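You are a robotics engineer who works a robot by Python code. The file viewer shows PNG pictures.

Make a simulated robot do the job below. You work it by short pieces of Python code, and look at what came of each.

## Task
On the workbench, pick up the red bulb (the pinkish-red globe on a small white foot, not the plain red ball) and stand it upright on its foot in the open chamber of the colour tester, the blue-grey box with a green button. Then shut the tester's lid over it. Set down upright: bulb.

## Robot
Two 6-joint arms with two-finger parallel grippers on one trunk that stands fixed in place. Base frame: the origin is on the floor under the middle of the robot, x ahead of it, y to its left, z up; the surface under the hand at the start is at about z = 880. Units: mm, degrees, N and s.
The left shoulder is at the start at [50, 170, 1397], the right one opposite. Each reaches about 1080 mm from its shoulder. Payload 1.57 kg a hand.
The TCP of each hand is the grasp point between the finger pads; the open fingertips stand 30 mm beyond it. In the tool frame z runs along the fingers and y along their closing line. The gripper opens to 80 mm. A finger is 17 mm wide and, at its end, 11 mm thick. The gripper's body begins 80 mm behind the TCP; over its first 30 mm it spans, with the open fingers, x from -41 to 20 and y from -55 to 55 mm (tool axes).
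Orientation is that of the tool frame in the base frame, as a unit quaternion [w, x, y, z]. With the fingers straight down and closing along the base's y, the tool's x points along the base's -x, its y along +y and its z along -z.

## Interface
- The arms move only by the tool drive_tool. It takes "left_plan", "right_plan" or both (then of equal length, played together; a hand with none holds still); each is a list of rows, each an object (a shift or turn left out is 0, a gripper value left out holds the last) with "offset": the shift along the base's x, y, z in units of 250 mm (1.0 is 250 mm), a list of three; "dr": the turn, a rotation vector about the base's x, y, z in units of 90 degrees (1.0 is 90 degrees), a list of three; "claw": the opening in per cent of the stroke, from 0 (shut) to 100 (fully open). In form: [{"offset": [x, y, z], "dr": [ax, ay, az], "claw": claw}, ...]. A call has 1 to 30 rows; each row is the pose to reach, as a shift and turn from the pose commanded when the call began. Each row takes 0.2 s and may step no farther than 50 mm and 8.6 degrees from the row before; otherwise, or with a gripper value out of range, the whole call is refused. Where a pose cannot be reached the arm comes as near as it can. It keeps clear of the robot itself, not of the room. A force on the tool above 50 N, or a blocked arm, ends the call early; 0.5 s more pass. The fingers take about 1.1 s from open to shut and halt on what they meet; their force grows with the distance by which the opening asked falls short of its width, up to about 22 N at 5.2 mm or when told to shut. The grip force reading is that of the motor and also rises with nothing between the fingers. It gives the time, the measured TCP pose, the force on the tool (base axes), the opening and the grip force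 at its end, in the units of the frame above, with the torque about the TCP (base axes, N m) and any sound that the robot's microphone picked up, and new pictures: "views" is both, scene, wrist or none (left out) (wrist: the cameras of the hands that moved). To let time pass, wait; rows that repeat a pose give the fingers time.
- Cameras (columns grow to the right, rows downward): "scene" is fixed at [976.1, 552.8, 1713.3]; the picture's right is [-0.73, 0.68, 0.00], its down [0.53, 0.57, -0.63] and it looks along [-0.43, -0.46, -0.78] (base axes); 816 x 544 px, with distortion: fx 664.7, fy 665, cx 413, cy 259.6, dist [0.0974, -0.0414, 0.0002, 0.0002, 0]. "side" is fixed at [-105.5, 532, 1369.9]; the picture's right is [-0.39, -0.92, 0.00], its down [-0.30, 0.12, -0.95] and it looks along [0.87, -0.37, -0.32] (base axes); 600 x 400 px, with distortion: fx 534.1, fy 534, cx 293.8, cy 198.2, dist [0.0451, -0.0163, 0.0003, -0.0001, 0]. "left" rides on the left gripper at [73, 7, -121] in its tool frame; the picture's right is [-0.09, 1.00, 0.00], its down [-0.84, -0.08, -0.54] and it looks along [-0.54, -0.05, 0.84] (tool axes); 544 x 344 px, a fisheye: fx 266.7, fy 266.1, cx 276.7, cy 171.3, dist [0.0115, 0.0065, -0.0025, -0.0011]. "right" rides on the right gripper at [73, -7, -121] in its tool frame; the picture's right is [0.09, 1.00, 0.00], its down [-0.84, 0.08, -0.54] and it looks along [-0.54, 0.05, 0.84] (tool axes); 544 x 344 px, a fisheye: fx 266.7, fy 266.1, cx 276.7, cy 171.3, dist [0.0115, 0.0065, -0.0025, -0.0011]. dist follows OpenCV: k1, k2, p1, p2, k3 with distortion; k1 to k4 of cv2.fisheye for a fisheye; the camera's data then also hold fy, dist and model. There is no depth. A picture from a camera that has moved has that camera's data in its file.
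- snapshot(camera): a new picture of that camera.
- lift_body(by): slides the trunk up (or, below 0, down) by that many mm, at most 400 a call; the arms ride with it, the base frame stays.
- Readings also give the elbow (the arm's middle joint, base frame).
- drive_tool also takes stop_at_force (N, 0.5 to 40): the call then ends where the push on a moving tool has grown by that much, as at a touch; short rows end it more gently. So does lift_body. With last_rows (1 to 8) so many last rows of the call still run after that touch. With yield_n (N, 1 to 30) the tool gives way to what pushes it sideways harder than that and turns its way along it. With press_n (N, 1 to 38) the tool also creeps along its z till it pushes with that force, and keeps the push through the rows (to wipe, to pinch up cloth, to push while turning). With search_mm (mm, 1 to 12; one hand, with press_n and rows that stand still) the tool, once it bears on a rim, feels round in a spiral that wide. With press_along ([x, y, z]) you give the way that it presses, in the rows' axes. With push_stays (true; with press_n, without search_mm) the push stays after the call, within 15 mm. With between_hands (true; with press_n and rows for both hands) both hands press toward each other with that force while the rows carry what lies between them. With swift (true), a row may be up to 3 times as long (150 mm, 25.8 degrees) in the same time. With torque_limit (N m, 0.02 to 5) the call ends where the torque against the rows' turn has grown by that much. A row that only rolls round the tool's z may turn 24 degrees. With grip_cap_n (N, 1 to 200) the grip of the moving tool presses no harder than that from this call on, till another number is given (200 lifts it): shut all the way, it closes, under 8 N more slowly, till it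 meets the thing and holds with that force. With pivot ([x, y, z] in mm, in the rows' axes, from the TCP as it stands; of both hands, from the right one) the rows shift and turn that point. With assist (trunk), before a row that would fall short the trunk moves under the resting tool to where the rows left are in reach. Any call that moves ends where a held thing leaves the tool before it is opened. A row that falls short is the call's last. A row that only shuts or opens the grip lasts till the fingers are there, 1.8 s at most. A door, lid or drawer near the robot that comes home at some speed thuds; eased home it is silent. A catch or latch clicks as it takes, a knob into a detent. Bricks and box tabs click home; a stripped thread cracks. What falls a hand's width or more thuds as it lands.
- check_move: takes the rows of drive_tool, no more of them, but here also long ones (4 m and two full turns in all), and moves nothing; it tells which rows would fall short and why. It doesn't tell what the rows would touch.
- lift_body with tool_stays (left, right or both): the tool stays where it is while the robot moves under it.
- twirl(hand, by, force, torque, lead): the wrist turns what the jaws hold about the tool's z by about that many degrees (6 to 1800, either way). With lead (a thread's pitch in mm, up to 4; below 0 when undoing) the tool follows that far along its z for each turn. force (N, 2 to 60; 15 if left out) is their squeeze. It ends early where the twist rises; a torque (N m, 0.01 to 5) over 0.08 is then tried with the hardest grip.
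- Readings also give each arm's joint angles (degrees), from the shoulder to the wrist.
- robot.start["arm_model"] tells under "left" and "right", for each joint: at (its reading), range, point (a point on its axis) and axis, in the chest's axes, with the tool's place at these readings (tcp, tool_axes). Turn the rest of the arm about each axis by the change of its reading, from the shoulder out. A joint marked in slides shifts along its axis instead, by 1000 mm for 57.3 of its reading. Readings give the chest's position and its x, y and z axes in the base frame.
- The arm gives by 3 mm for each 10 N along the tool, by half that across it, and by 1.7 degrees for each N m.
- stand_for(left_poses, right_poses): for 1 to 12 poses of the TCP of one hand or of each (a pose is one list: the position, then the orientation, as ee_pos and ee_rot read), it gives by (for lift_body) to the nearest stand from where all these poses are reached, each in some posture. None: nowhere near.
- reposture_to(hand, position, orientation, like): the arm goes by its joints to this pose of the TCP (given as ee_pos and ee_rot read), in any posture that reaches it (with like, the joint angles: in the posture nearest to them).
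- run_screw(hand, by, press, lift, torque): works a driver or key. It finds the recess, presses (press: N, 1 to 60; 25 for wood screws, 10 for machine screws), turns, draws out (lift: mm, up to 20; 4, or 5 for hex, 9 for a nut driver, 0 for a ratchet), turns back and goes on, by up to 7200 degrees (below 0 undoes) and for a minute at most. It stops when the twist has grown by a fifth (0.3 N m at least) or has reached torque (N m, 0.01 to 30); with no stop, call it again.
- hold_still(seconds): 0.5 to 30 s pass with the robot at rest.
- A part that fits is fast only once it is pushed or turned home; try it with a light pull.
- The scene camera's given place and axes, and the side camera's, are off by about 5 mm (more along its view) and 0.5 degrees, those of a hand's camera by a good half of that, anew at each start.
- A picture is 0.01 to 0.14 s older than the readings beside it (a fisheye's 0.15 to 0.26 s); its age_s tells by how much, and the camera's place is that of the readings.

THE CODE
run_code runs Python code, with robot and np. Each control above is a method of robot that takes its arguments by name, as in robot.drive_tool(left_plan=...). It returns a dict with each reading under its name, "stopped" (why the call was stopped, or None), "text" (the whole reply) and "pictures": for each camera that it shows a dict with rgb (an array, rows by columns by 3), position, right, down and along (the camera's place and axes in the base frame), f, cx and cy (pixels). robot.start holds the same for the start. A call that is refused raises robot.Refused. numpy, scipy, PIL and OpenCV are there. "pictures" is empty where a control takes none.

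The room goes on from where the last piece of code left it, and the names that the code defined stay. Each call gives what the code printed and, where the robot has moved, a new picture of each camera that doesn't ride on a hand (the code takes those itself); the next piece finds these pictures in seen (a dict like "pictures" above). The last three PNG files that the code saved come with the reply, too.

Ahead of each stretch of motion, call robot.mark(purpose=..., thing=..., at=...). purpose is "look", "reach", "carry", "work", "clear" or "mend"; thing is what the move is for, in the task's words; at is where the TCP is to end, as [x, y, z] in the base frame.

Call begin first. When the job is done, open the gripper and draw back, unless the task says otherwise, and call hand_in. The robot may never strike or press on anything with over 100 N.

Request:
begin()

```text
The code runs in /workdir/runs/start0.
t: 0.0
left_ee_pos: [580.0, 452.1, 1175.6]
left_ee_rot: [0.0, 0.0, 1.0, 0.0]
left_ft_force: [-0.5, -0.2, -0.7]
left_moment: [0.02, 0.01, 0.02]
left_gripper_width: 80.0
left_finger_force: 0.0
left_joint angles: [28.0, 0.0, 5.7, 5.7, 0.0, -90.0, -28.0]
left_elbow: [491.7, 403.0, 1396.5]
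right_ee_pos: [735.4, -134.0, 1176.9]
right_ee_rot: [0.0, 0.0, 1.0, 0.001]
right_ft_force: [0.3, 0.5, 0.4]
right_moment: [0.01, 0.02, -0.01]
right_gripper_width: 80.0
right_finger_force: 0.1
right_joint angles: [-3.0, 0.0, 7.3, 9.0, 0.0, -90.0, 3.0]
right_elbow: [635.7, -137.7, 1397.0]
trunk travel left (down, up): [-902.0, 68.0]
chest position: [1.2, 0.0, 1395.9]
chest axes: [[1.0, 0.0, -0.0006], [0.0, 1.0, -0.0004], [0.0006, 0.0004, 1.0]]
at 0 s; pictures: scene, side
```

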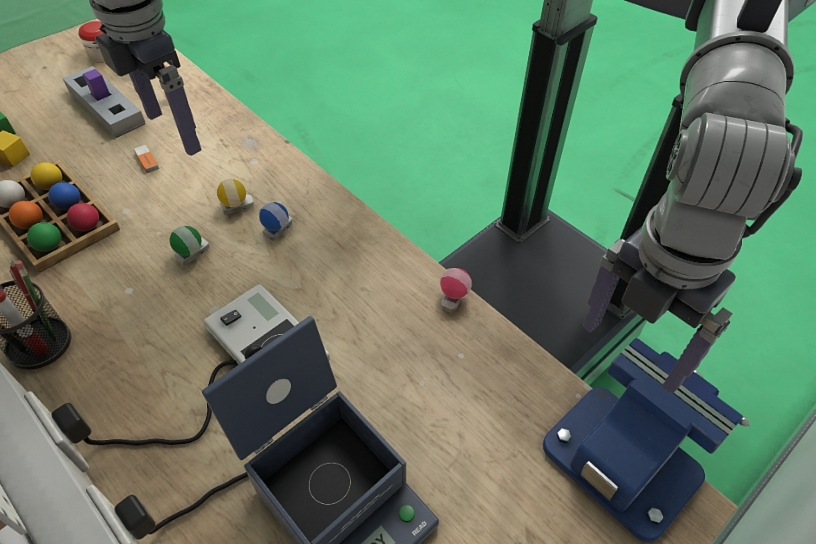

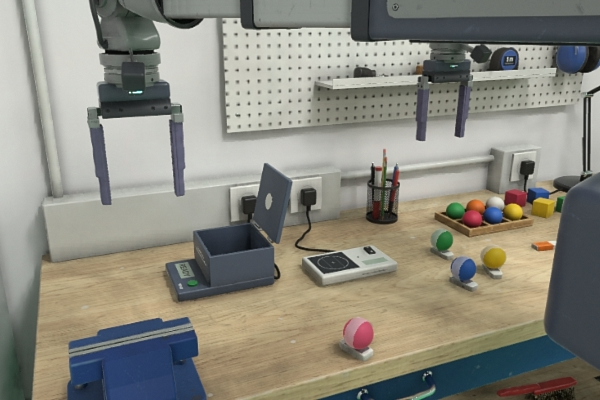

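```python
import cv2, json
from PIL import Image
print(robot.start.keys())
for k,v in robot.start['pictures'].items():
    print(k,{a:(b if a!='rgb' else b.shape) for a,b in v.items()})
print(robot.start['arm_model'])
P=robot.start['pictures']
def crop(pic,box,s,name):
    im=Image.fromarray(pic['rgb']).crop(box); im=im.resize((im.width*s,im.height*s),Image.LANCZOS); im.save(name)
crop(P['scene'],(180,290,470,544),4,'a.png')
crop(P['side'],(140,140,420,380),4,'b.png')
r=robot.snapshot(camera='left'); print(r.keys())
L0=r['pictures']['left']
crop(L0,(0,0,544,344),2,'c.png')
print({a:(b if a!='rgb' else b.shape) for a,b in L0.items()})
```

```text
dict_keys(['stopped', 'text', 't', 'left_ee_pos', 'left_ee_rot', 'left_ft_force', 'left_moment', 'left_gripper_width', 'left_finger_force', 'left_joint angles', 'left_elbow', 'right_ee_pos', 'right_ee_rot', 'right_ft_force', 'right_moment', 'right_gripper_width', 'right_finger_force', 'right_joint angles', 'right_elbow', 'trunk travel left (down, up)', 'chest position', 'chest axes', 'pictures', 'arm_model'])
scene {'position': array([ 976.1,  552.8, 1713.3]), 'right': array([-0.7318,  0.6815,  0.    ]), 'down': array([ 0.5306,  0.5698, -0.6275]), 'along': array([-0.4276, -0.4592, -0.7786]), 'f': 664.7, 'cx': 413.0, 'cy': 259.6, 'fy': 665.0, 'dist': array([ 0.0974, -0.0414,  0.0002,  0.0002,  0.    ]), 'model': 'radial', 'age_s': 0.051, 'rgb': (544, 816, 3)}
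right {'position': array([ 661.5, -139.5, 1296.5]), 'right': array([-9.170e-02,  9.957e-01, -7.000e-04]), 'down': array([0.8373, 0.0774, 0.5413]), 'along': array([ 0.539 ,  0.049 , -0.8408]), 'f': 266.7, 'cx': 276.7, 'cy': 171.3, 'fy': 266.1, 'dist': array([ 0.0115,  0.0065, -0.0025, -0.0011]), 'model': 'fisheye', 'age_s': 0.229, 'rgb': (344, 544, 3)}
left {'position': array([ 508. ,  460.5, 1295.9]), 'right': array([ 0.0941,  0.9955, -0.001 ]), 'down': array([ 0.8369, -0.0785,  0.5418]), 'along': array([ 0.5393, -0.0518, -0.8405]), 'f': 266.7, 'cx': 276.7, 'cy': 171.3, 'fy': 266.1, 'dist': array([ 0.0115,  0.0065, -0.0025, -0.0011]), 'model': 'fisheye', 'age_s': 0.233, 'rgb': (344, 544, 3)}
side {'position': array([-105.5,  532. , 1369.9]), 'right': array([-0.3867, -0.9222,  0.    ]), 'down': array([-0.2955,  0.1239, -0.9473]), 'along': array([ 0.8736, -0.3663, -0.3204]), 'f': 534.1, 'cx': 293.8, 'cy': 198.2, 'fy': 534.0, 'dist': array([ 0.0451, -0.0163,  0.0003, -0.0001,  0.    ]), 'model': 'radial', 'age_s': 0.024, 'rgb': (400, 600, 3)}
{'left': {'at': [28.02, 0.0, 5.73, 5.73, 0.02, -89.99, -28.03], 'range': [[-107.0, 107.0], [0.0, 0.0], [0.0, 14.0], [0.0, 14.0], [-164.0, 164.0], [-115.0, 115.0], [-172.0, 172.0]], 'point': [[49.3, 169.4, -109.2], [49.2, 169.4, 0.8], [384.7, 347.9, 1.1], [490.6, 404.3, 1.1], [490.6, 404.3, 1.1], [578.9, 451.3, 1.2], [578.9, 451.3, -63.8]], 'axis': [[-0.0006, -0.0004, 1.0], [0.0, 0.0, 0.0], [0.8828, 0.4698, 0.0007], [0.8828, 0.4698, 0.0007], [-0.8828, -0.4698, -0.0007], [0.4698, -0.8828, 0.0002], [-0.0008, -0.0002, 1.0]], 'slides': [False, False, True, True, False, False, False], 'tcp': [579.1, 451.3, -218.8], 'tool_axes': [[-1.0, 0.0001, -0.0008], [0.0001, 1.0, 0.0002], [0.0008, 0.0002, -1.0]]}, 'right': {'at': [-2.98, 0.0, 7.32, 9.04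, 0.0, -90.0, 2.97], 'range': [[-107.0, 107.0], [0.0, 0.0], [0.0, 14.0], [0.0, 14.0], [-164.0, 164.0], [-115.0, 115.0], [-172.0, 172.0]], 'point': [[49.3, -170.6, -109.4], [49.2, -170.6, 0.6], [456.4, -149.4, 0.9], [634.0, -140.2, 1.0], [634.0, -140.2, 1.0], [733.9, -135.0, 1.0], [733.9, -135.0, -64.0]], 'axis': [[0.0006, 0.0004, -1.0], [0.0, 0.0, 0.0], [0.9987, 0.0519, 0.0006], [0.9987, 0.0519, 0.0006], [0.9987, 0.0519, 0.0006], [0.0519, -0.9986, -0.0003], [0.0006, 0.0004, -1.0]], 'slides': [False, False, True, True, False, False, False], 'tcp': [734.0, -134.9, -219.0], 'tool_axes': [[-1.0, -0.0001, -0.0006], [-0.0001, 1.0, 0.0004], [0.0006, 0.0004, -1.0]]}}
dict_keys(['stopped', 'text', 'taken', 'pictures'])
{'position': array([ 508. ,  460.5, 1295.9]), 'right': array([ 0.0941,  0.9955, -0.001 ]), 'down': array([ 0.8369, -0.0785,  0.5418]), 'along': array([ 0.5393, -0.0518, -0.8405]), 'f': 266.7, 'cx': 276.7, 'cy': 171.3, 'fy': 266.1, 'dist': array([ 0.0115,  0.0065, -0.0025, -0.0011]), 'model': 'fisheye', 'age_s': 0.233, 'rgb': (344, 544, 3)}
at 0 s; pictures: a.png, b.png, c.png
```

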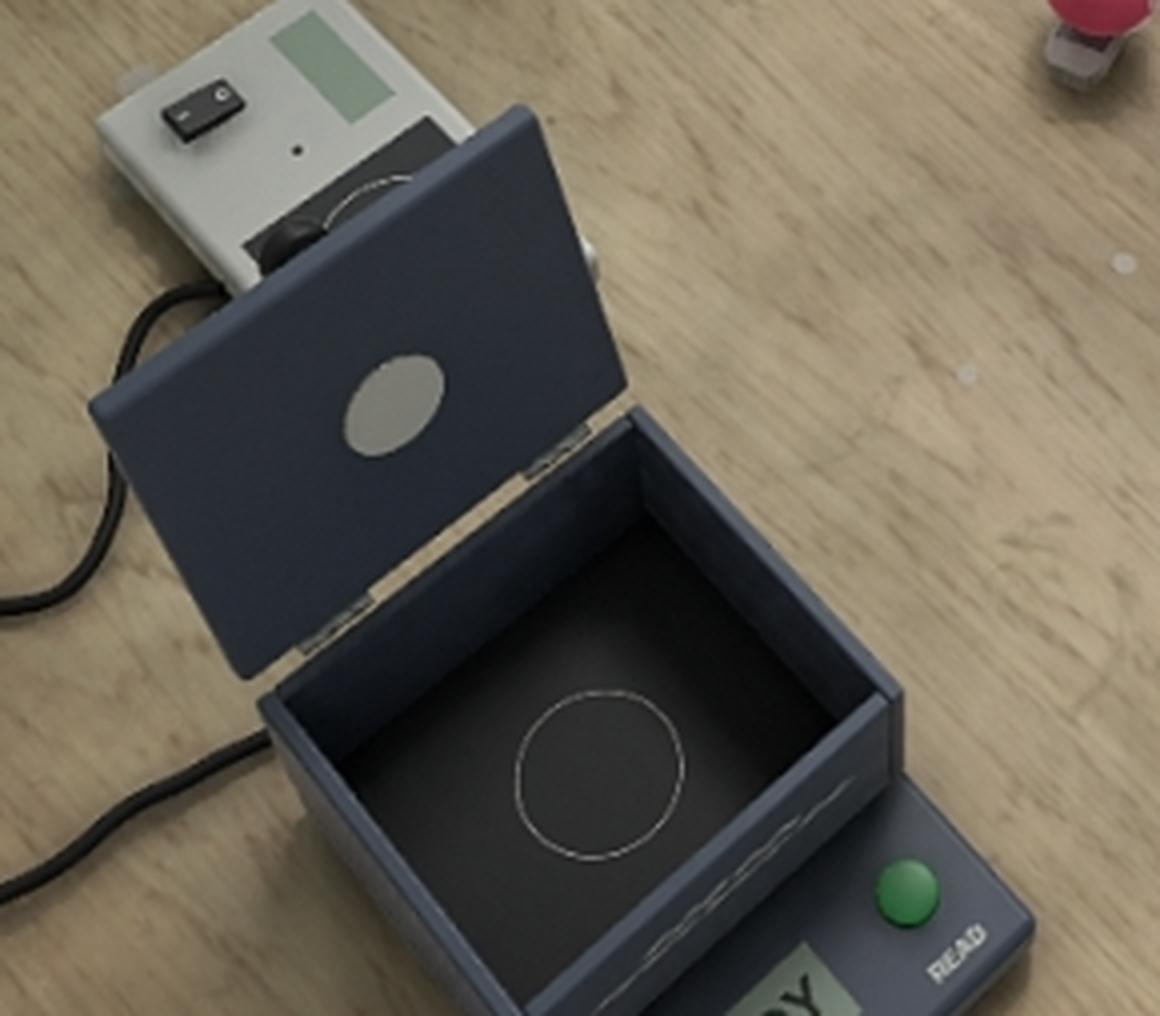

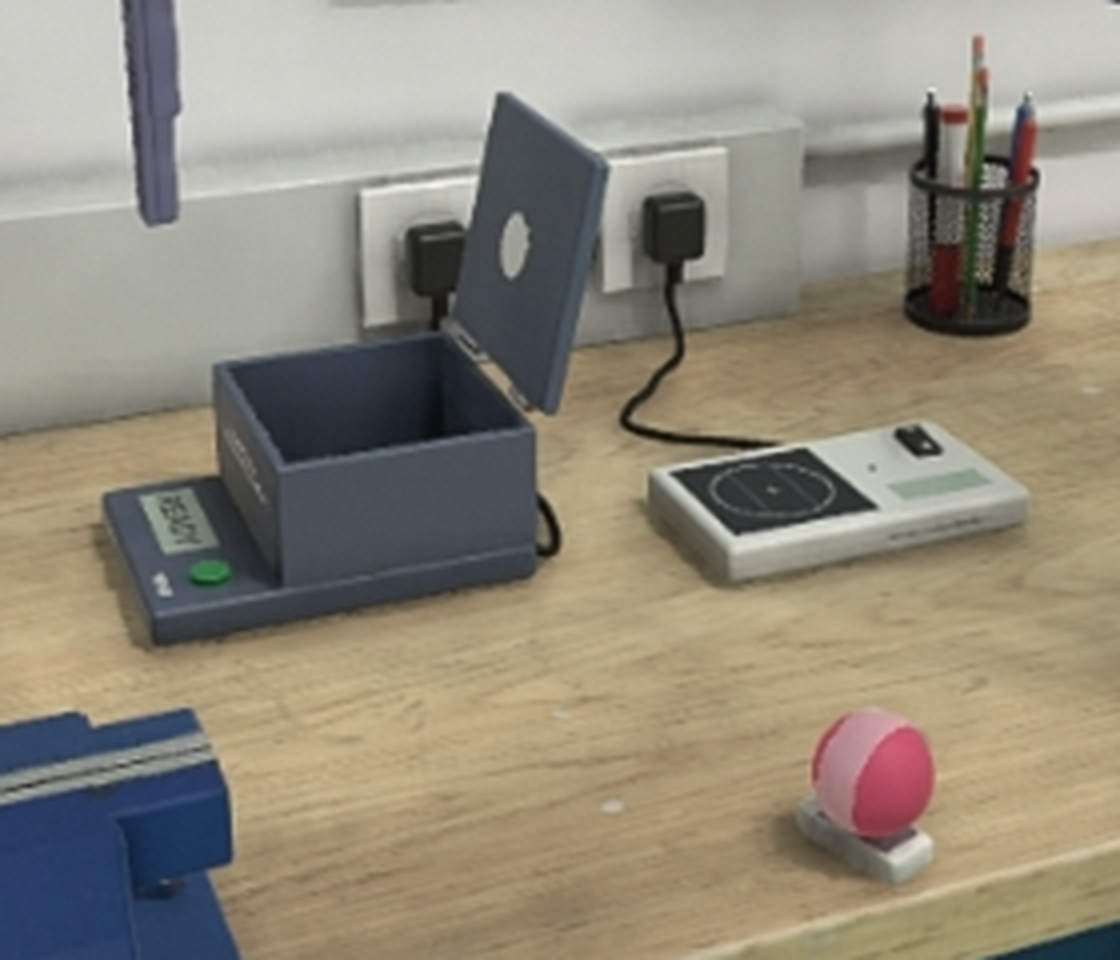

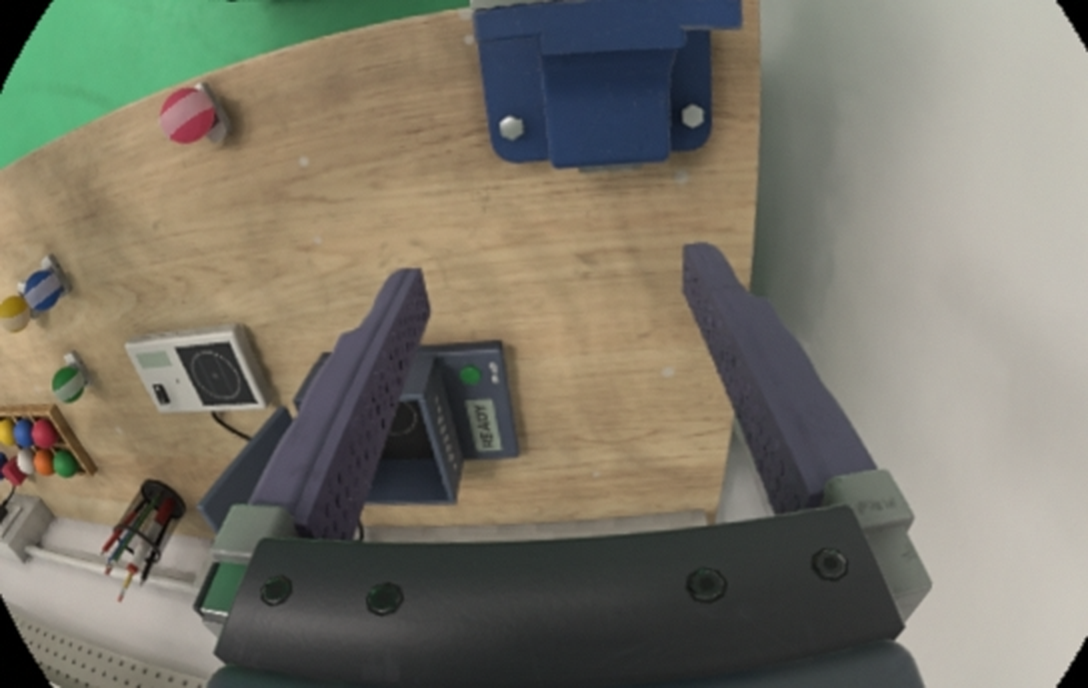

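```python
def ray(pic,u,v):
    K=np.array([[pic['f'],0,pic['cx']],[0,pic['fy'],pic['cy']],[0,0,1.]])
    p=np.array([[[u,v]]],float)
    if pic['model']=='fisheye': n=cv2.fisheye.undistortPoints(p,K,np.array(pic['dist']))[0,0]
    else: n=cv2.undistortPoints(p,K,np.array(pic['dist']))[0,0]
    d=n[0]*np.array(pic['right'])+n[1]*np.array(pic['down'])+np.array(pic['along'])
    return np.array(pic['position'],float),d/np.linalg.norm(d)
def proj(pic,X):
    X=np.atleast_2d(np.array(X,float))
    K=np.array([[pic['f'],0,pic['cx']],[0,pic['fy'],pic['cy']],[0,0,1.]])
    R=np.array([pic['right'],pic['down'],pic['along']])
    c=((X-pic['position'])@R.T).reshape(-1,1,3)
    if pic['model']=='fisheye': p=cv2.fisheye.projectPoints(c,np.zeros(3),np.zeros(3),K,np.array(pic['dist']))[0]
    else: p=cv2.projectPoints(c,np.zeros(3),np.zeros(3),K,np.array(pic['dist']))[0]
    return p.reshape(-1,2)
def tri(*obs):
    A=np.zeros((3,3));b=np.zeros(3);rs=[]
    for pic,u,v in obs:
        o,d=ray(pic,u,v);M=np.eye(3)-np.outer(d,d);A+=M;b+=M@o;rs.append((o,M))
    X=np.linalg.solve(A,b)
    return X.round(1),[round(float(np.linalg.norm(M@(X-o))),1) for o,M in rs]
def onz(pic,u,v,z):
    o,d=ray(pic,u,v);return (o+d*(z-o[2])/d[2]).round(1)
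S,D=P['scene'],P['side']
sa=lambda x,y:(S,180+x/4-.5,290+y/4-.5)
sb=lambda x,y:(D,140+x/4-.5,140+y/4-.5)
for n,a,b in [('rim hinge near',(636,406),(535,424)),('rim front near',(902,692),(279,467)),('rim hinge far',(260,703),(443,331)),('lid top near',(527,106),(603,162)),('lid top far',(92,405),(502,93)),('lid bot near',(628,385),(549,412)),('button',(908,890),(210,570)),('base corner',(1035,918),(154,617)),('lid disc',(394,405),(516,245))]:
    print(n,tri(sa(*a),sb(*b)))
print('bulb',tri((S,455.3,283),sb(873,772),(L0,93.5,57)))
print('bulb',tri((S,455.3,283),sb(873,772)))
print('green',tri((S,185,241),(D,441,240)),'blue',tri((S,273,216),(D,463,268)),'yellow',tri((S,231,193),(D,493,257)))
crop(S,(425,255,485,325),12,'a.png')
crop(D,(330,305,390,370),12,'b.png')
crop(L0,(65,30,130,85),12,'c.png')
print(robot.check_move(left_plan=[{'offset':[0,-1,0]},{'offset':[0,-1,-0.1]},{'offset':[0,-1,-0.3]},{'offset':[0,-1,-1]}])['text'])
```

```text
rim hinge near (array([774.7, 202.4, 958.6]), [3.4, 3.4])
rim front near (array([775.1, 326.5, 958. ]), [3.6, 3.6])
rim hinge far (array([912.1, 202.2, 957.3]), [4.3, 4.3])
lid top near (array([ 772.8,  168.1, 1086. ]), [3.2, 3.2])
lid top far (array([ 910.6,  167. , 1085.8]), [4.5, 4.5])
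lid bot near (array([773.2, 196.6, 963.9]), [2.5, 2.5])
button (array([798.8, 355.2, 900.5]), [4.6, 4.6])
base corner (array([775.2, 385.8, 894.5]), [5.1, 5.1])
lid disc (array([ 842.4,  186.3, 1025.5]), [3.2, 3.2])
bulb (array([514.1, 159.7, 908.8]), [6.3, 5.3, 7.1])
bulb (array([519.8, 159. , 908.4]), [3.7, 3.7])
green (array([ 772.2, -190.3,  907.2]), [3.7, 3.7]) blue (array([ 640.5, -141.1,  907.8]), [3.2, 3.2]) yellow (array([ 660.5, -232.8,  906.4]), [3.0, 3.0])
left hand would fall short: row 2, 3, 4 (row 2: the arm can't take that pose from this posture; short by 27.0 mm and 0.0 degrees; the last pose is in reach with the trunk moved by -250.0 mm; with assist the robot looks for a place from which the rows are in reach)
at 0 s; pictures: scene, side, a.png, b.png, c.png
```

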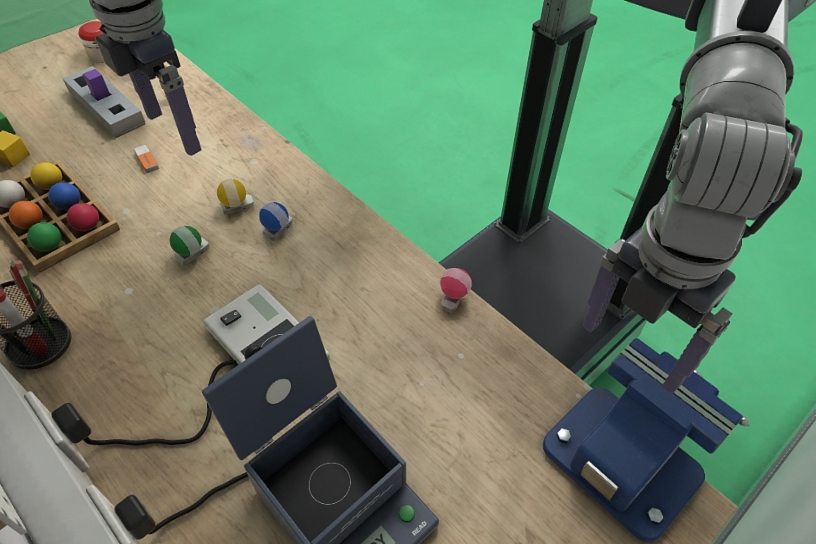

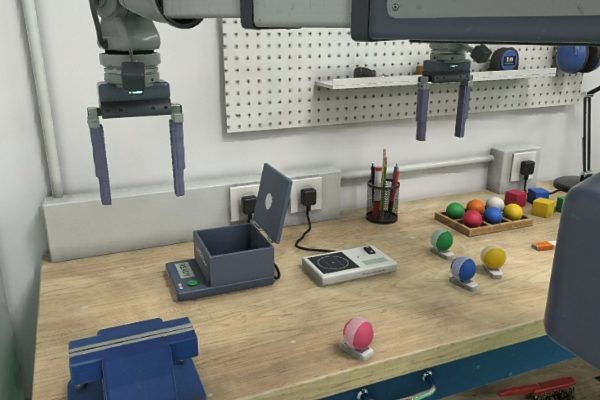

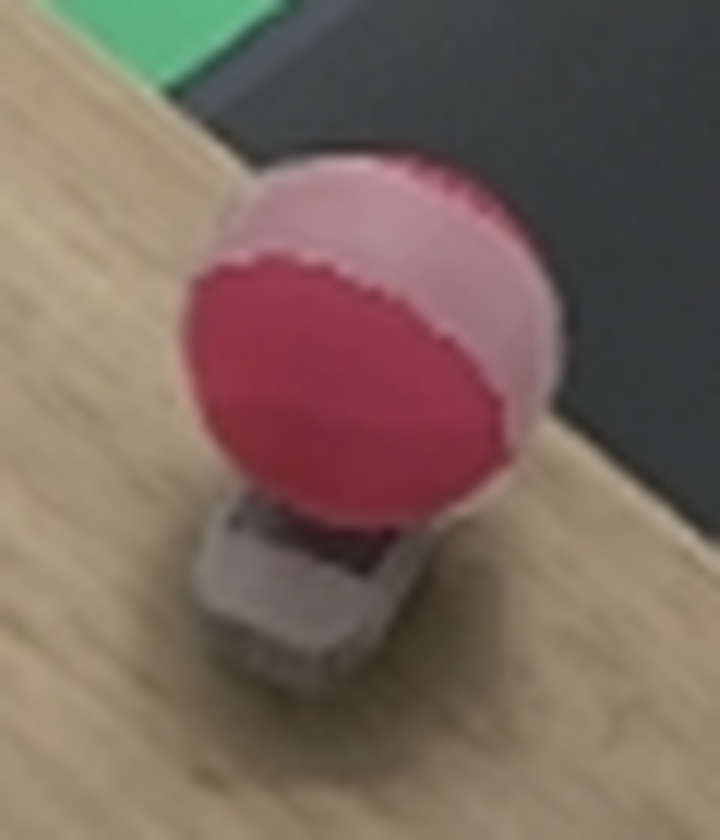

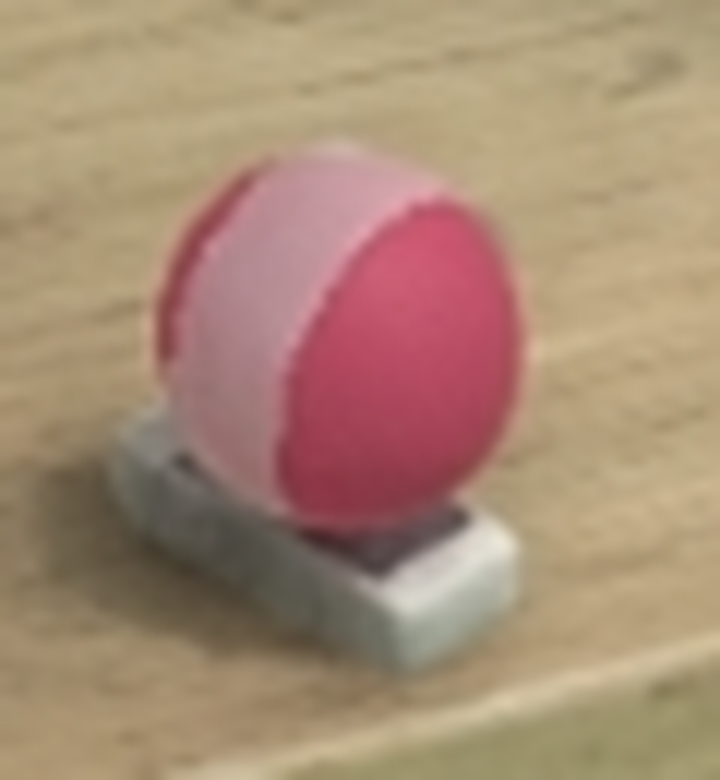

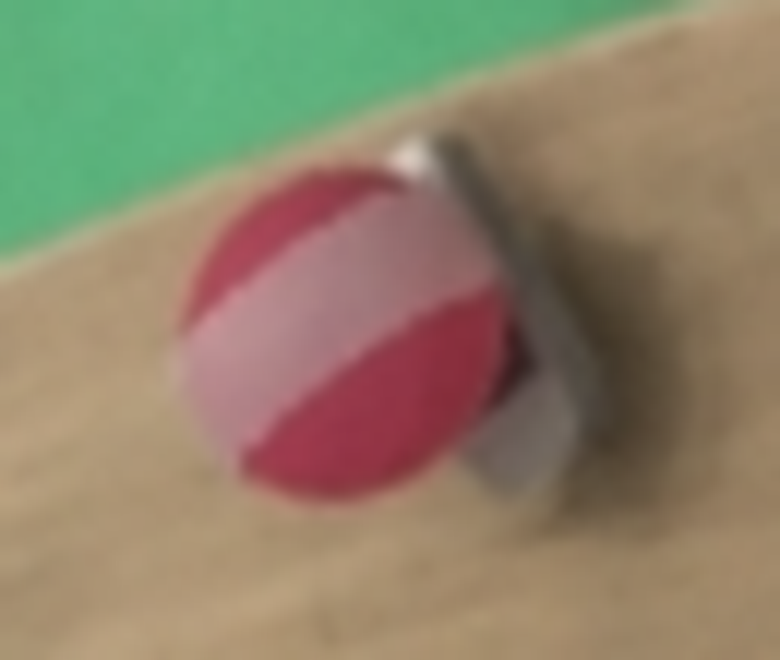

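```python
R0=P['right']
crop(R0,(0,0,544,344),3,'a.png')
crop(S,(0,0,816,544),2,'b.png')
crop(D,(0,0,600,400),3,'c.png')
print(robot.start['text'])
```

```text
t: 0.0
left_ee_pos: [580.0, 452.1, 1175.6]
left_ee_rot: [0.0, 0.0, 1.0, 0.0]
left_ft_force: [-0.5, -0.2, -0.7]
left_moment: [0.02, 0.01, 0.02]
left_gripper_width: 80.0
left_finger_force: 0.0
left_joint angles: [28.0, 0.0, 5.7, 5.7, 0.0, -90.0, -28.0]
left_elbow: [491.7, 403.0, 1396.5]
right_ee_pos: [735.4, -134.0, 1176.9]
right_ee_rot: [0.0, 0.0, 1.0, 0.001]
right_ft_force: [0.3, 0.5, 0.4]
right_moment: [0.01, 0.02, -0.01]
right_gripper_width: 80.0
right_finger_force: 0.1
right_joint angles: [-3.0, 0.0, 7.3, 9.0, 0.0, -90.0, 3.0]
right_elbow: [635.7, -137.7, 1397.0]
trunk travel left (down, up): [-902.0, 68.0]
chest position: [1.2, 0.0, 1395.9]
chest axes: [[1.0, 0.0, -0.0006], [0.0, 1.0, -0.0004], [0.0006, 0.0004, 1.0]]
at 0 s; pictures: a.png, b.png, c.png
```

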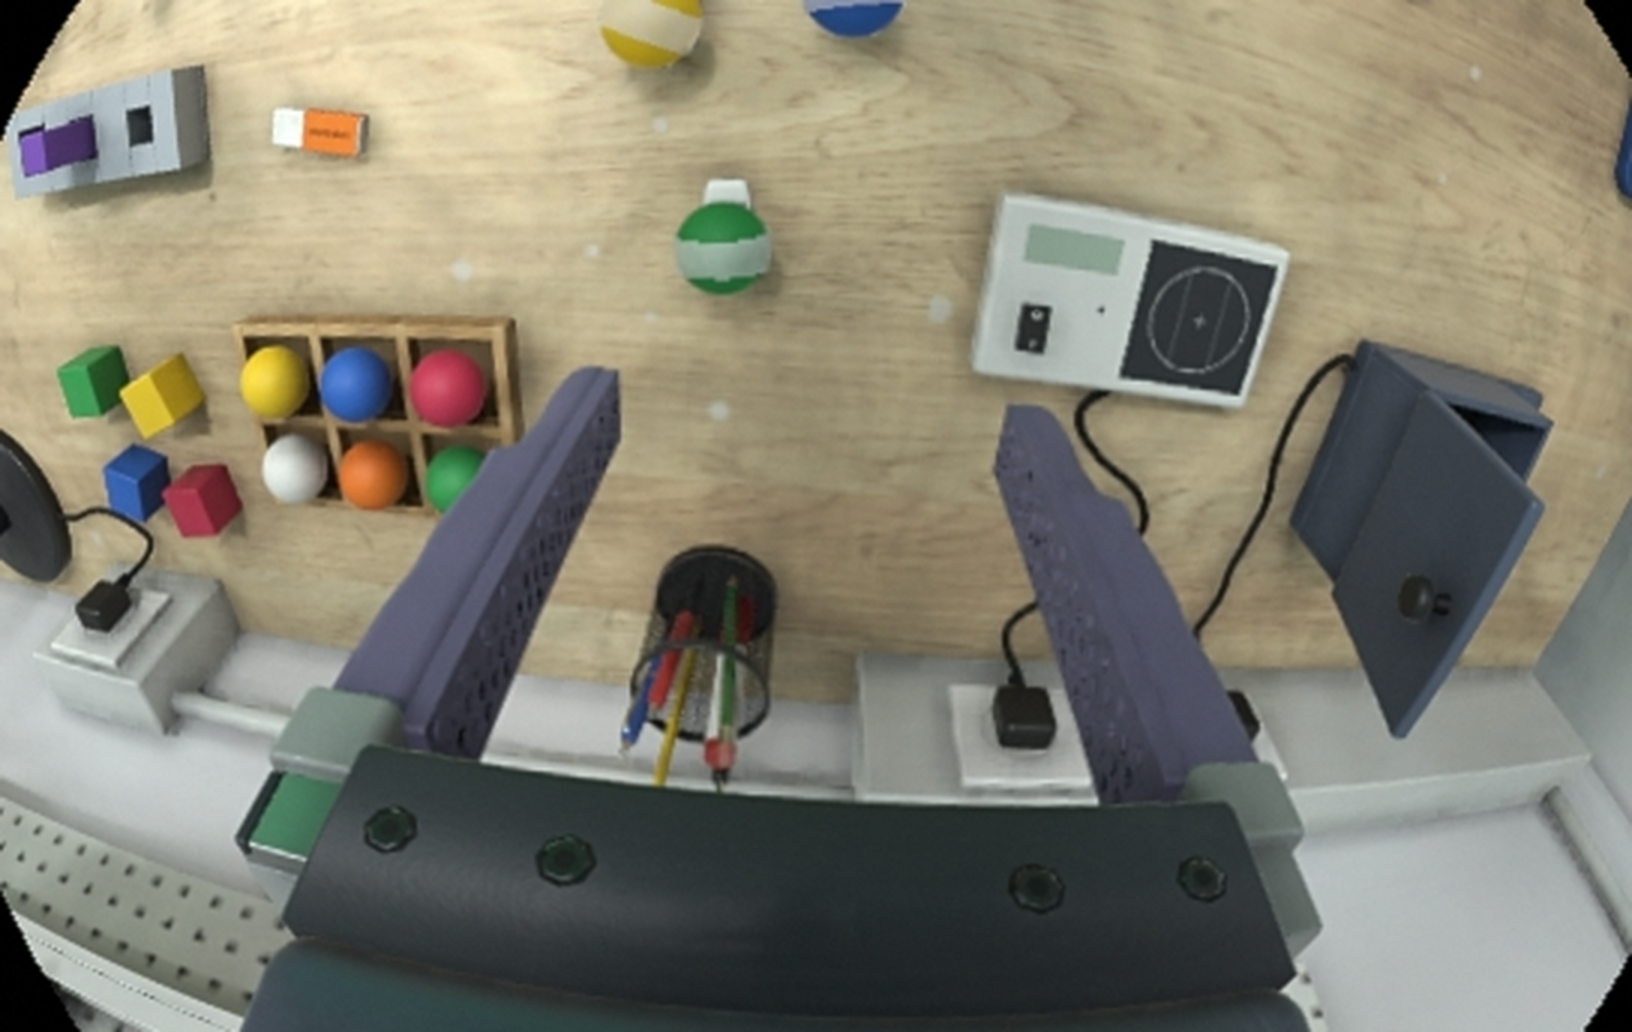

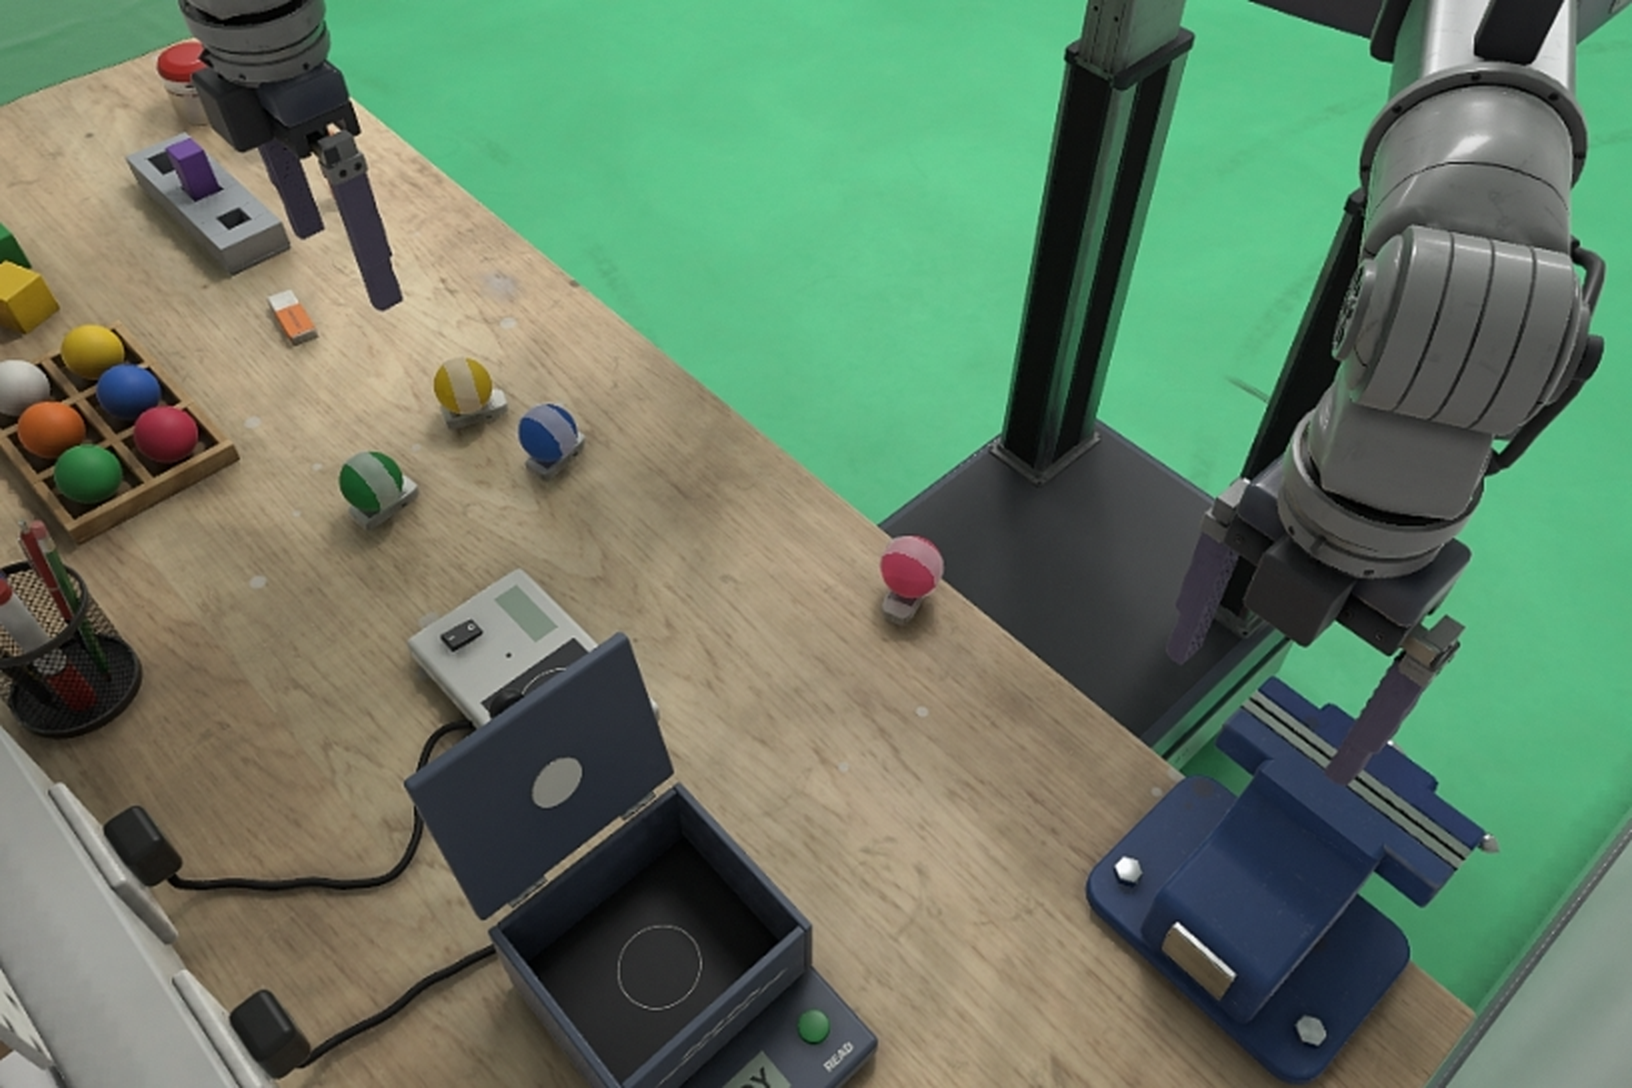

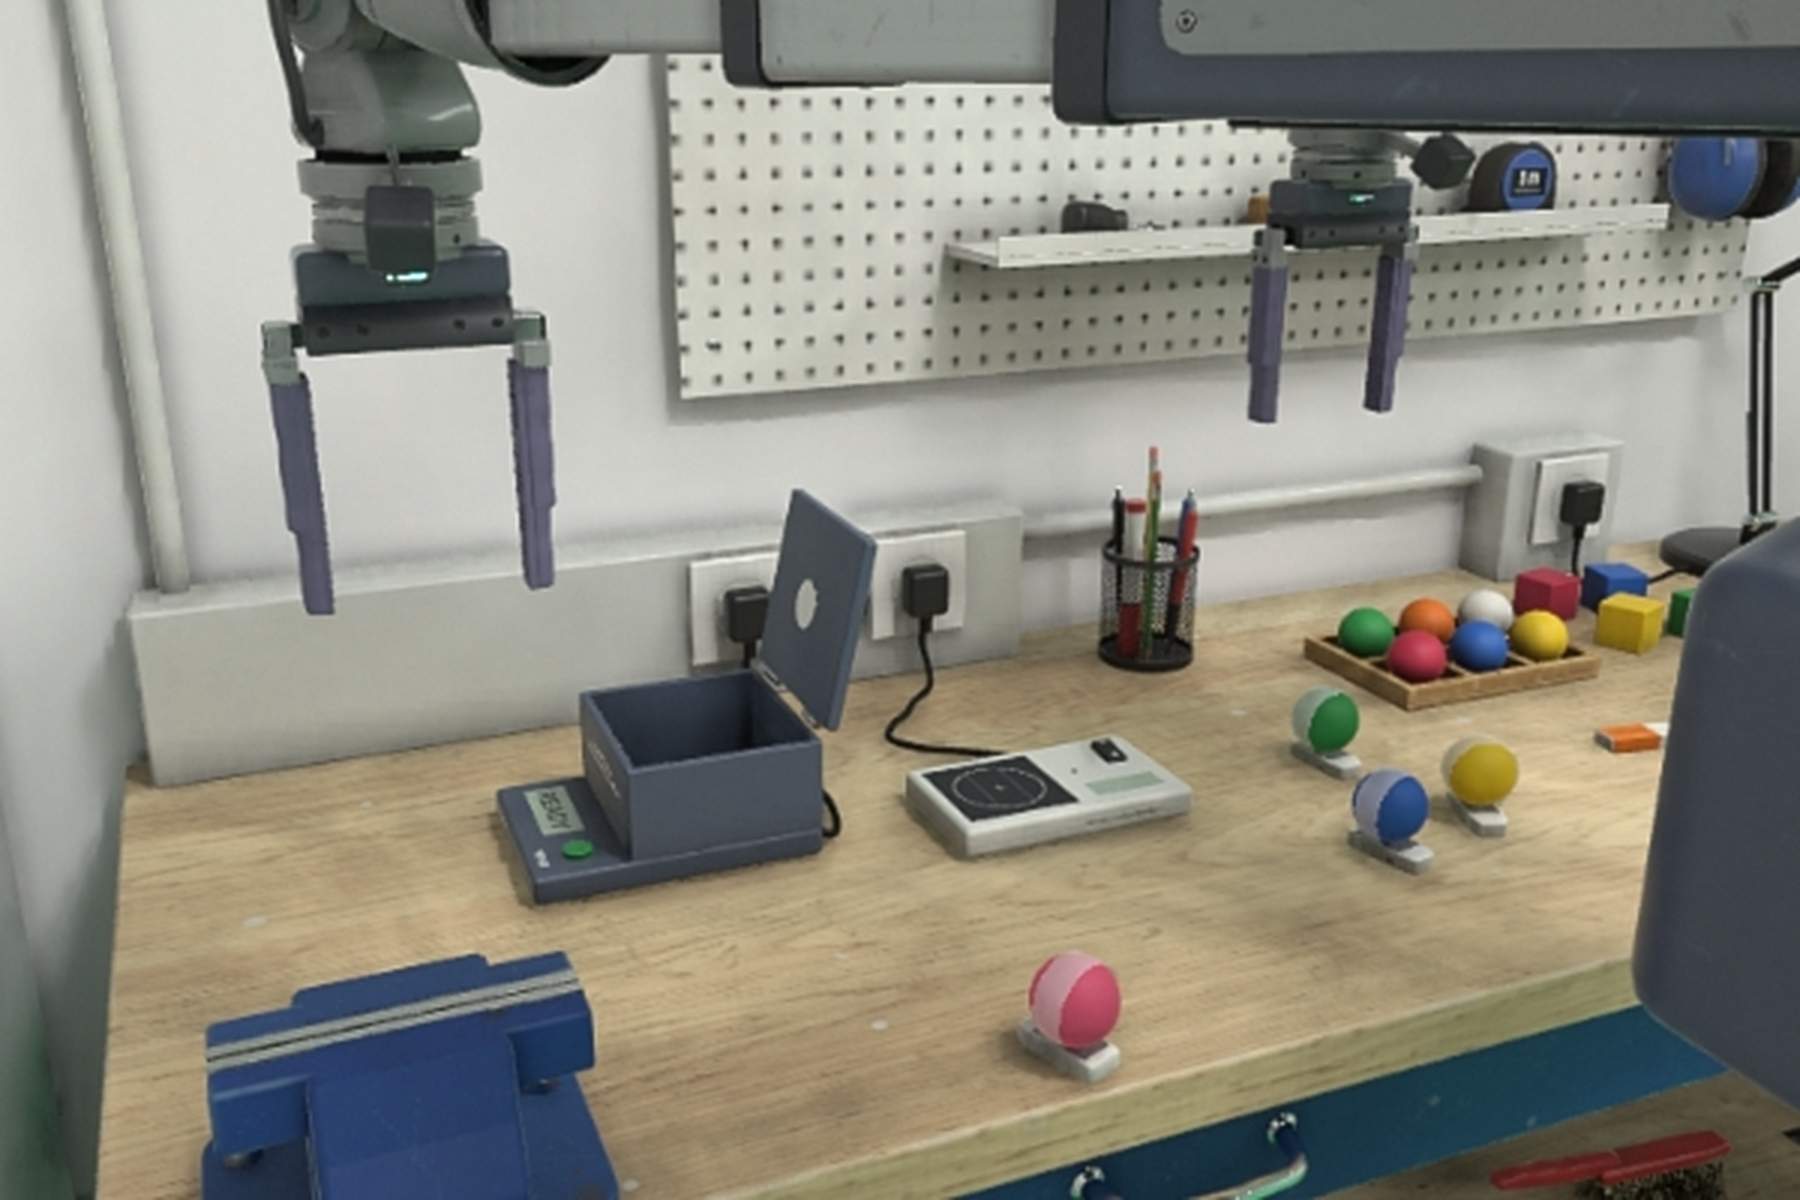

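```python
from scipy.optimize import least_squares
from scipy.spatial.transform import Rotation as Rot
s2=lambda x,y:('S',x/2-.5,y/2-.5); d3=lambda x,y:('D',x/3-.5,y/3-.5); r3=lambda x,y:('R0',x/3-.5,y/3-.5); l2=lambda x,y:('L0',x/2-.5,y/2-.5)
A_=lambda x,y:('S',)+sa(x,y)[1:]; B_=lambda x,y:('D',)+sb(x,y)[1:]
F={
'spotA':[s2(921,711),d3(879,1024),l2(304,162),r3(1475,73)],
'spotB':[s2(843,767),d3(841,956),l2(317,240),r3(1442,177)],
'spotC':[s2(257,582),d3(1238,713),r3(718,411)],
'spotD':[s2(253,422),d3(1463,720),r3(462,270)],
'spotE':[s2(507,324),r3(659,125)],
'spotF':[d3(255,920),l2(668,372)],
'spotG':[s2(1156,791),l2(469,40),d3(631,1185)],
'green':[s2(371,482),d3(1325,720),r3(723,246),l2(68,383)],
'blue':[s2(548,433),d3(1390,806),l2(43,290)],
'yellow':[s2(462.5,386),d3(1481,771),r3(651,18)],
'red':[('S',425+372/12-.5,255+340/12-.5),('D',330+340/12-.5,305+337/12-.5),('L0',65+342/12-.5,30+334/12-.5)],
'redball':[s2(165,434),d3(1417,656),r3(448,387)],
'button':[A_(908,890),B_(210,570),l2(470,376)],
'rimHN':[A_(636,406),B_(535,424)],
'rimFN':[A_(902,692),B_(279,467),r3(1551,424)],
'rimHF':[A_(260,703),B_(443,331)],
'rimFF':[B_(215,364),l2(455,502)],
'lidTN':[A_(527,106),B_(603,162),r3(1540,505)],
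'lidTF':[A_(92,405),B_(502,93),r3(1402,735)],
'lidBN':[A_(628,385),B_(549,412)],
'disc':[A_(394,405),B_(516,245)],
'led':[A_(297,150),B_(872,467),r3(1101,310)],
'cross':[B_(772,490),r3(1200,321),l2(214,374)],
'lcd':[A_(333,66),B_(939,484),r3(1074,250),l2(153,360)],
'basec':[A_(1035,918),B_(154,617),l2(501,342)],
}
# fingertips (centre of the end face)
TIP={'lp':([580,452.1+45.5,1145.6],[d3(320,610),s2(1340,777)]),'lm':([580,452.1-45.5,1145.6],[d3(540,584),s2(1180,655)]),
'rp':([735.4,-134+45.5,1146.9],[d3(1263,419),s2(387,302)]),'rm':([735.4,-134-45.5,1146.9],[d3(1378,409),s2(310,230)])}
PICS={'S':(S,0),'D':(D,1),'L0':(L0,2),'R0':(R0,3)}
def corr(pic,c):
    R=np.array([pic['right'],pic['down'],pic['along']]).T
    R2=R@Rot.from_rotvec(np.radians(c[3:])).as_matrix()
    q=dict(pic);q['position']=np.array(pic['position'])+R@c[:3];q['right'],q['down'],q['along']=R2.T
    return q
def bundle():
    names=list(F)
    X0=np.array([tri(*[(PICS[c][0],u,v) for c,u,v in F[n]])[0] for n in names])
    def res(p):
        C=p[:24].reshape(4,6);zt=p[24];X=p[25:].reshape(-1,3)
        cams={k:corr(v[0],C[v[1]]) for k,v in PICS.items()}
        r=[]
        for n,x in zip(names,X):
            for c,u,v in F[n]: r+=list((proj(cams[c],x)[0]-[u,v])/0.5)
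            if n.startswith('spot'): r.append((x[2]-zt)/0.3)
        for n,(x,o) in TIP.items():
            for c,u,v in o: r+=list((proj(cams[c],x)[0]-[u,v])/1.2)
        r+=list((C[:2]/[4,4,7,.4,.4,.4]).ravel())+list((C[2:]/[2.5,2.5,3,.3,.3,.3]).ravel())+[(zt-880)/3]
        return np.array(r)
    s=least_squares(res,np.r_[np.zeros(24),880,X0.ravel()],loss='soft_l1')
    C=s.x[:24].reshape(4,6);X=dict(zip(names,s.x[25:].reshape(-1,3)))
    cams={k:corr(v[0],C[v[1]]) for k,v in PICS.items()}
    print(C.round(2),'table',s.x[24])
    for n in names: print(n,X[n].round(1),[(c,(proj(cams[c],X[n])[0]-[u,v]).round(1).tolist()) for c,u,v in F[n]])
    for n,(x,o) in TIP.items(): print(n,[(c,(proj(cams[c],x)[0]-[u,v]).round(1).tolist()) for c,u,v in o])
    return C,X,cams
C,X,cams=bundle()
T=lambda *o:tri(*[(cams[c],u,v) for c,u,v in o])
Z=lambda o,z:onz(cams[o[0]],o[1],o[2],z)
print('knob',T(r3(1415,597),A_(295,250)))
for z in (890,895,900): print('ring',Z(A_(600,774),z),Z(A_(516,778),z),Z(A_(684,770),z),'inner corner',Z(A_(643,512),z))
sf=lambda x,y:('S',425+x/12-.5,255+y/12-.5);df=lambda x,y:('D',330+x/12-.5,305+y/12-.5);lf=lambda x,y:('L0',65+x/12-.5,30+y/12-.5)
print('foot',[Z(df(*p),891) for p in [(400,612),(520,548),(108,445)]],Z(df(405,675),880),[Z(sf(*p),891) for p in [(195,590),(335,660)]],[Z(lf(*p),891) for p in [(425,135),(585,420),(505,505)]])
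```

```text
[[ 5.48 -4.44  2.96 -0.05  0.46 -0.14]
 [ 2.77 -0.51  2.49  0.01  0.09 -0.17]
 [-1.52  0.11  0.11 -0.06  0.21 -0.1 ]
 [ 1.19  1.23 -2.8  -0.05  0.32 -0.36]] table 879.6264128561791
spotA [576.  242.8 879.7] [('S', [0.2, 0.3]), ('D', [0.3, 0.0]), ('L0', [-0.2, -0.2]), ('R0', [-0.2, 0.3])]
spotB [647.6 236.5 879.6] [('S', [0.1, -0.1]), ('D', [0.3, -0.2]), ('L0', [0.3, -0.1]), ('R0', [-0.1, 0.3])]
spotC [ 864.6 -183.7  879.6] [('S', [-0.1, -0.1]), ('D', [0.1, -0.5]), ('R0', [0.3, -0.1])]
spotD [ 785.6 -336.3  879.6] [('S', [-0.1, -0.0]), ('D', [0.2, -0.2]), ('R0', [0.3, -0.0])]
spotE [ 609.1 -228.2  879.7] [('S', [-0.5, 32.3]), ('R0', [-0.0, -59.2])]
spotF [819.1 542.7 879.6] [('D', [-0.0, 0.1]), ('L0', [-0.0, 0.0])]
spotG [502.6 396.1 879.6] [('S', [0.2, 0.5]), ('L0', [-0.2, -0.2]), ('D', [0.2, -0.1])]
green [ 758.1 -181.7  914. ] [('S', [0.3, -0.2]), ('D', [0.2, 0.3]), ('R0', [-0.0, 0.3]), ('L0', [0.2, 0.4])]
blue [ 628.2 -131.6  914.6] [('S', [-0.1, -0.0]), ('D', [-0.1, -0.0]), ('L0', [-0.1, -0.2])]
yellow [ 647.9 -222.4  914.4] [('S', [0.3, -0.3]), ('D', [-0.3, 0.2]), ('R0', [-0.2, 0.2])]
red [508.7 164.  915.6] [('S', [-0.1, -0.1]), ('D', [-0.1, -0.0]), ('L0', [0.0, -0.2])]
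redball [ 848.  -339.8  908.1] [('S', [0.2, -0.2]), ('D', [-0.2, 0.6]), ('R0', [-0.2, 0.5])]
button [787.  356.7 905.5] [('S', [-0.1, -0.1]), ('D', [-0.1, -0.1]), ('L0', [0.1, -0.2])]
rimHN [762.5 205.6 962.8] [('S', [-0.1, -0.2]), ('D', [-0.3, 0.2])]
rimFN [763.7 328.3 961.8] [('S', [-0.5, -0.1]), ('D', [-0.5, 0.2]), ('R0', [0.5, -0.2])]
rimHF [899.3 204.5 960.9] [('S', [0.1, 0.1]), ('D', [0.2, -0.1])]
rimFF [897.4 326.6 961.5] [('D', [-0.1, 0.1]), ('L0', [-0.1, 0.0])]
lidTN [ 761.   170.9 1088.8] [('S', [-0.1, 0.2]), ('D', [0.1, -0.3]), ('R0', [0.1, -0.2])]
lidTF [ 897.7  169.4 1089.2] [('S', [0.8, 0.3]), ('D', [0.6, -1.0]), ('R0', [-0.6, 0.3])]
lidBN [761.2 200.6 968.3] [('S', [-0.2, -0.4]), ('D', [-1.1, 0.3])]
disc [ 830.1  189.1 1028.4] [('S', [-0.0, -0.1]), ('D', [-0.1, 0.1])]
led [770.9  16.9 904. ] [('S', [-0.1, -0.0]), ('D', [0.0, 0.1]), ('R0', [0.1, -0.0])]
cross [766.8  76.2 903.9] [('D', [0.1, -0.1]), ('R0', [-0.0, -0.5]), ('L0', [0.5, 0.5])]
lcd [740.8  -5.  904. ] [('S', [-0.4, 0.0]), ('D', [0.1, -0.1]), ('R0', [0.3, -0.2]), ('L0', [0.2, -0.2])]
basec [763.1 387.2 898.9] [('S', [0.4, 0.1]), ('D', [0.1, 0.3]), ('L0', [-0.6, 2.7])]
lp [('D', [0.4, -0.2]), ('S', [-0.0, -1.8])]
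lm [('D', [-0.6, -0.0]), ('S', [0.7, -1.0])]
rp [('D', [-0.5, 0.5]), ('S', [-0.2, 0.3])]
rm [('D', [-0.3, 0.1]), ('S', [-0.5, 0.7])]
knob (array([ 829.5,  150.2, 1064.4]), [0.2, 0.2])
ring [829.5 262.4 890. ] [849.1 245.6 890. ] [809.8 279.3 890. ] inner corner [765.3 204.1 890. ]
ring [830.4 264.2 895. ] [849.8 247.4 895. ] [810.8 280.9 895. ] inner corner [766.6 206.2 895. ]
ring [831.2 265.9 900. ] [850.5 249.3 900. ] [811.8 282.6 900. ] inner corner [767.8 208.3 900. ]
foot [array([485.5, 167.3, 891. ]), array([491.5, 146.5, 891. ]), array([531.3, 184.3, 891. ])] [487.4 165.  880. ] [array([538.8, 164.7, 891. ]), array([533.4, 184.1, 891. ])] [array([485.1, 167.8, 891. ]), array([531.9, 183.5, 891. ]), array([540.6, 166. , 891. ])]
at 0 s; pictures: none, as the robot has not moved
```

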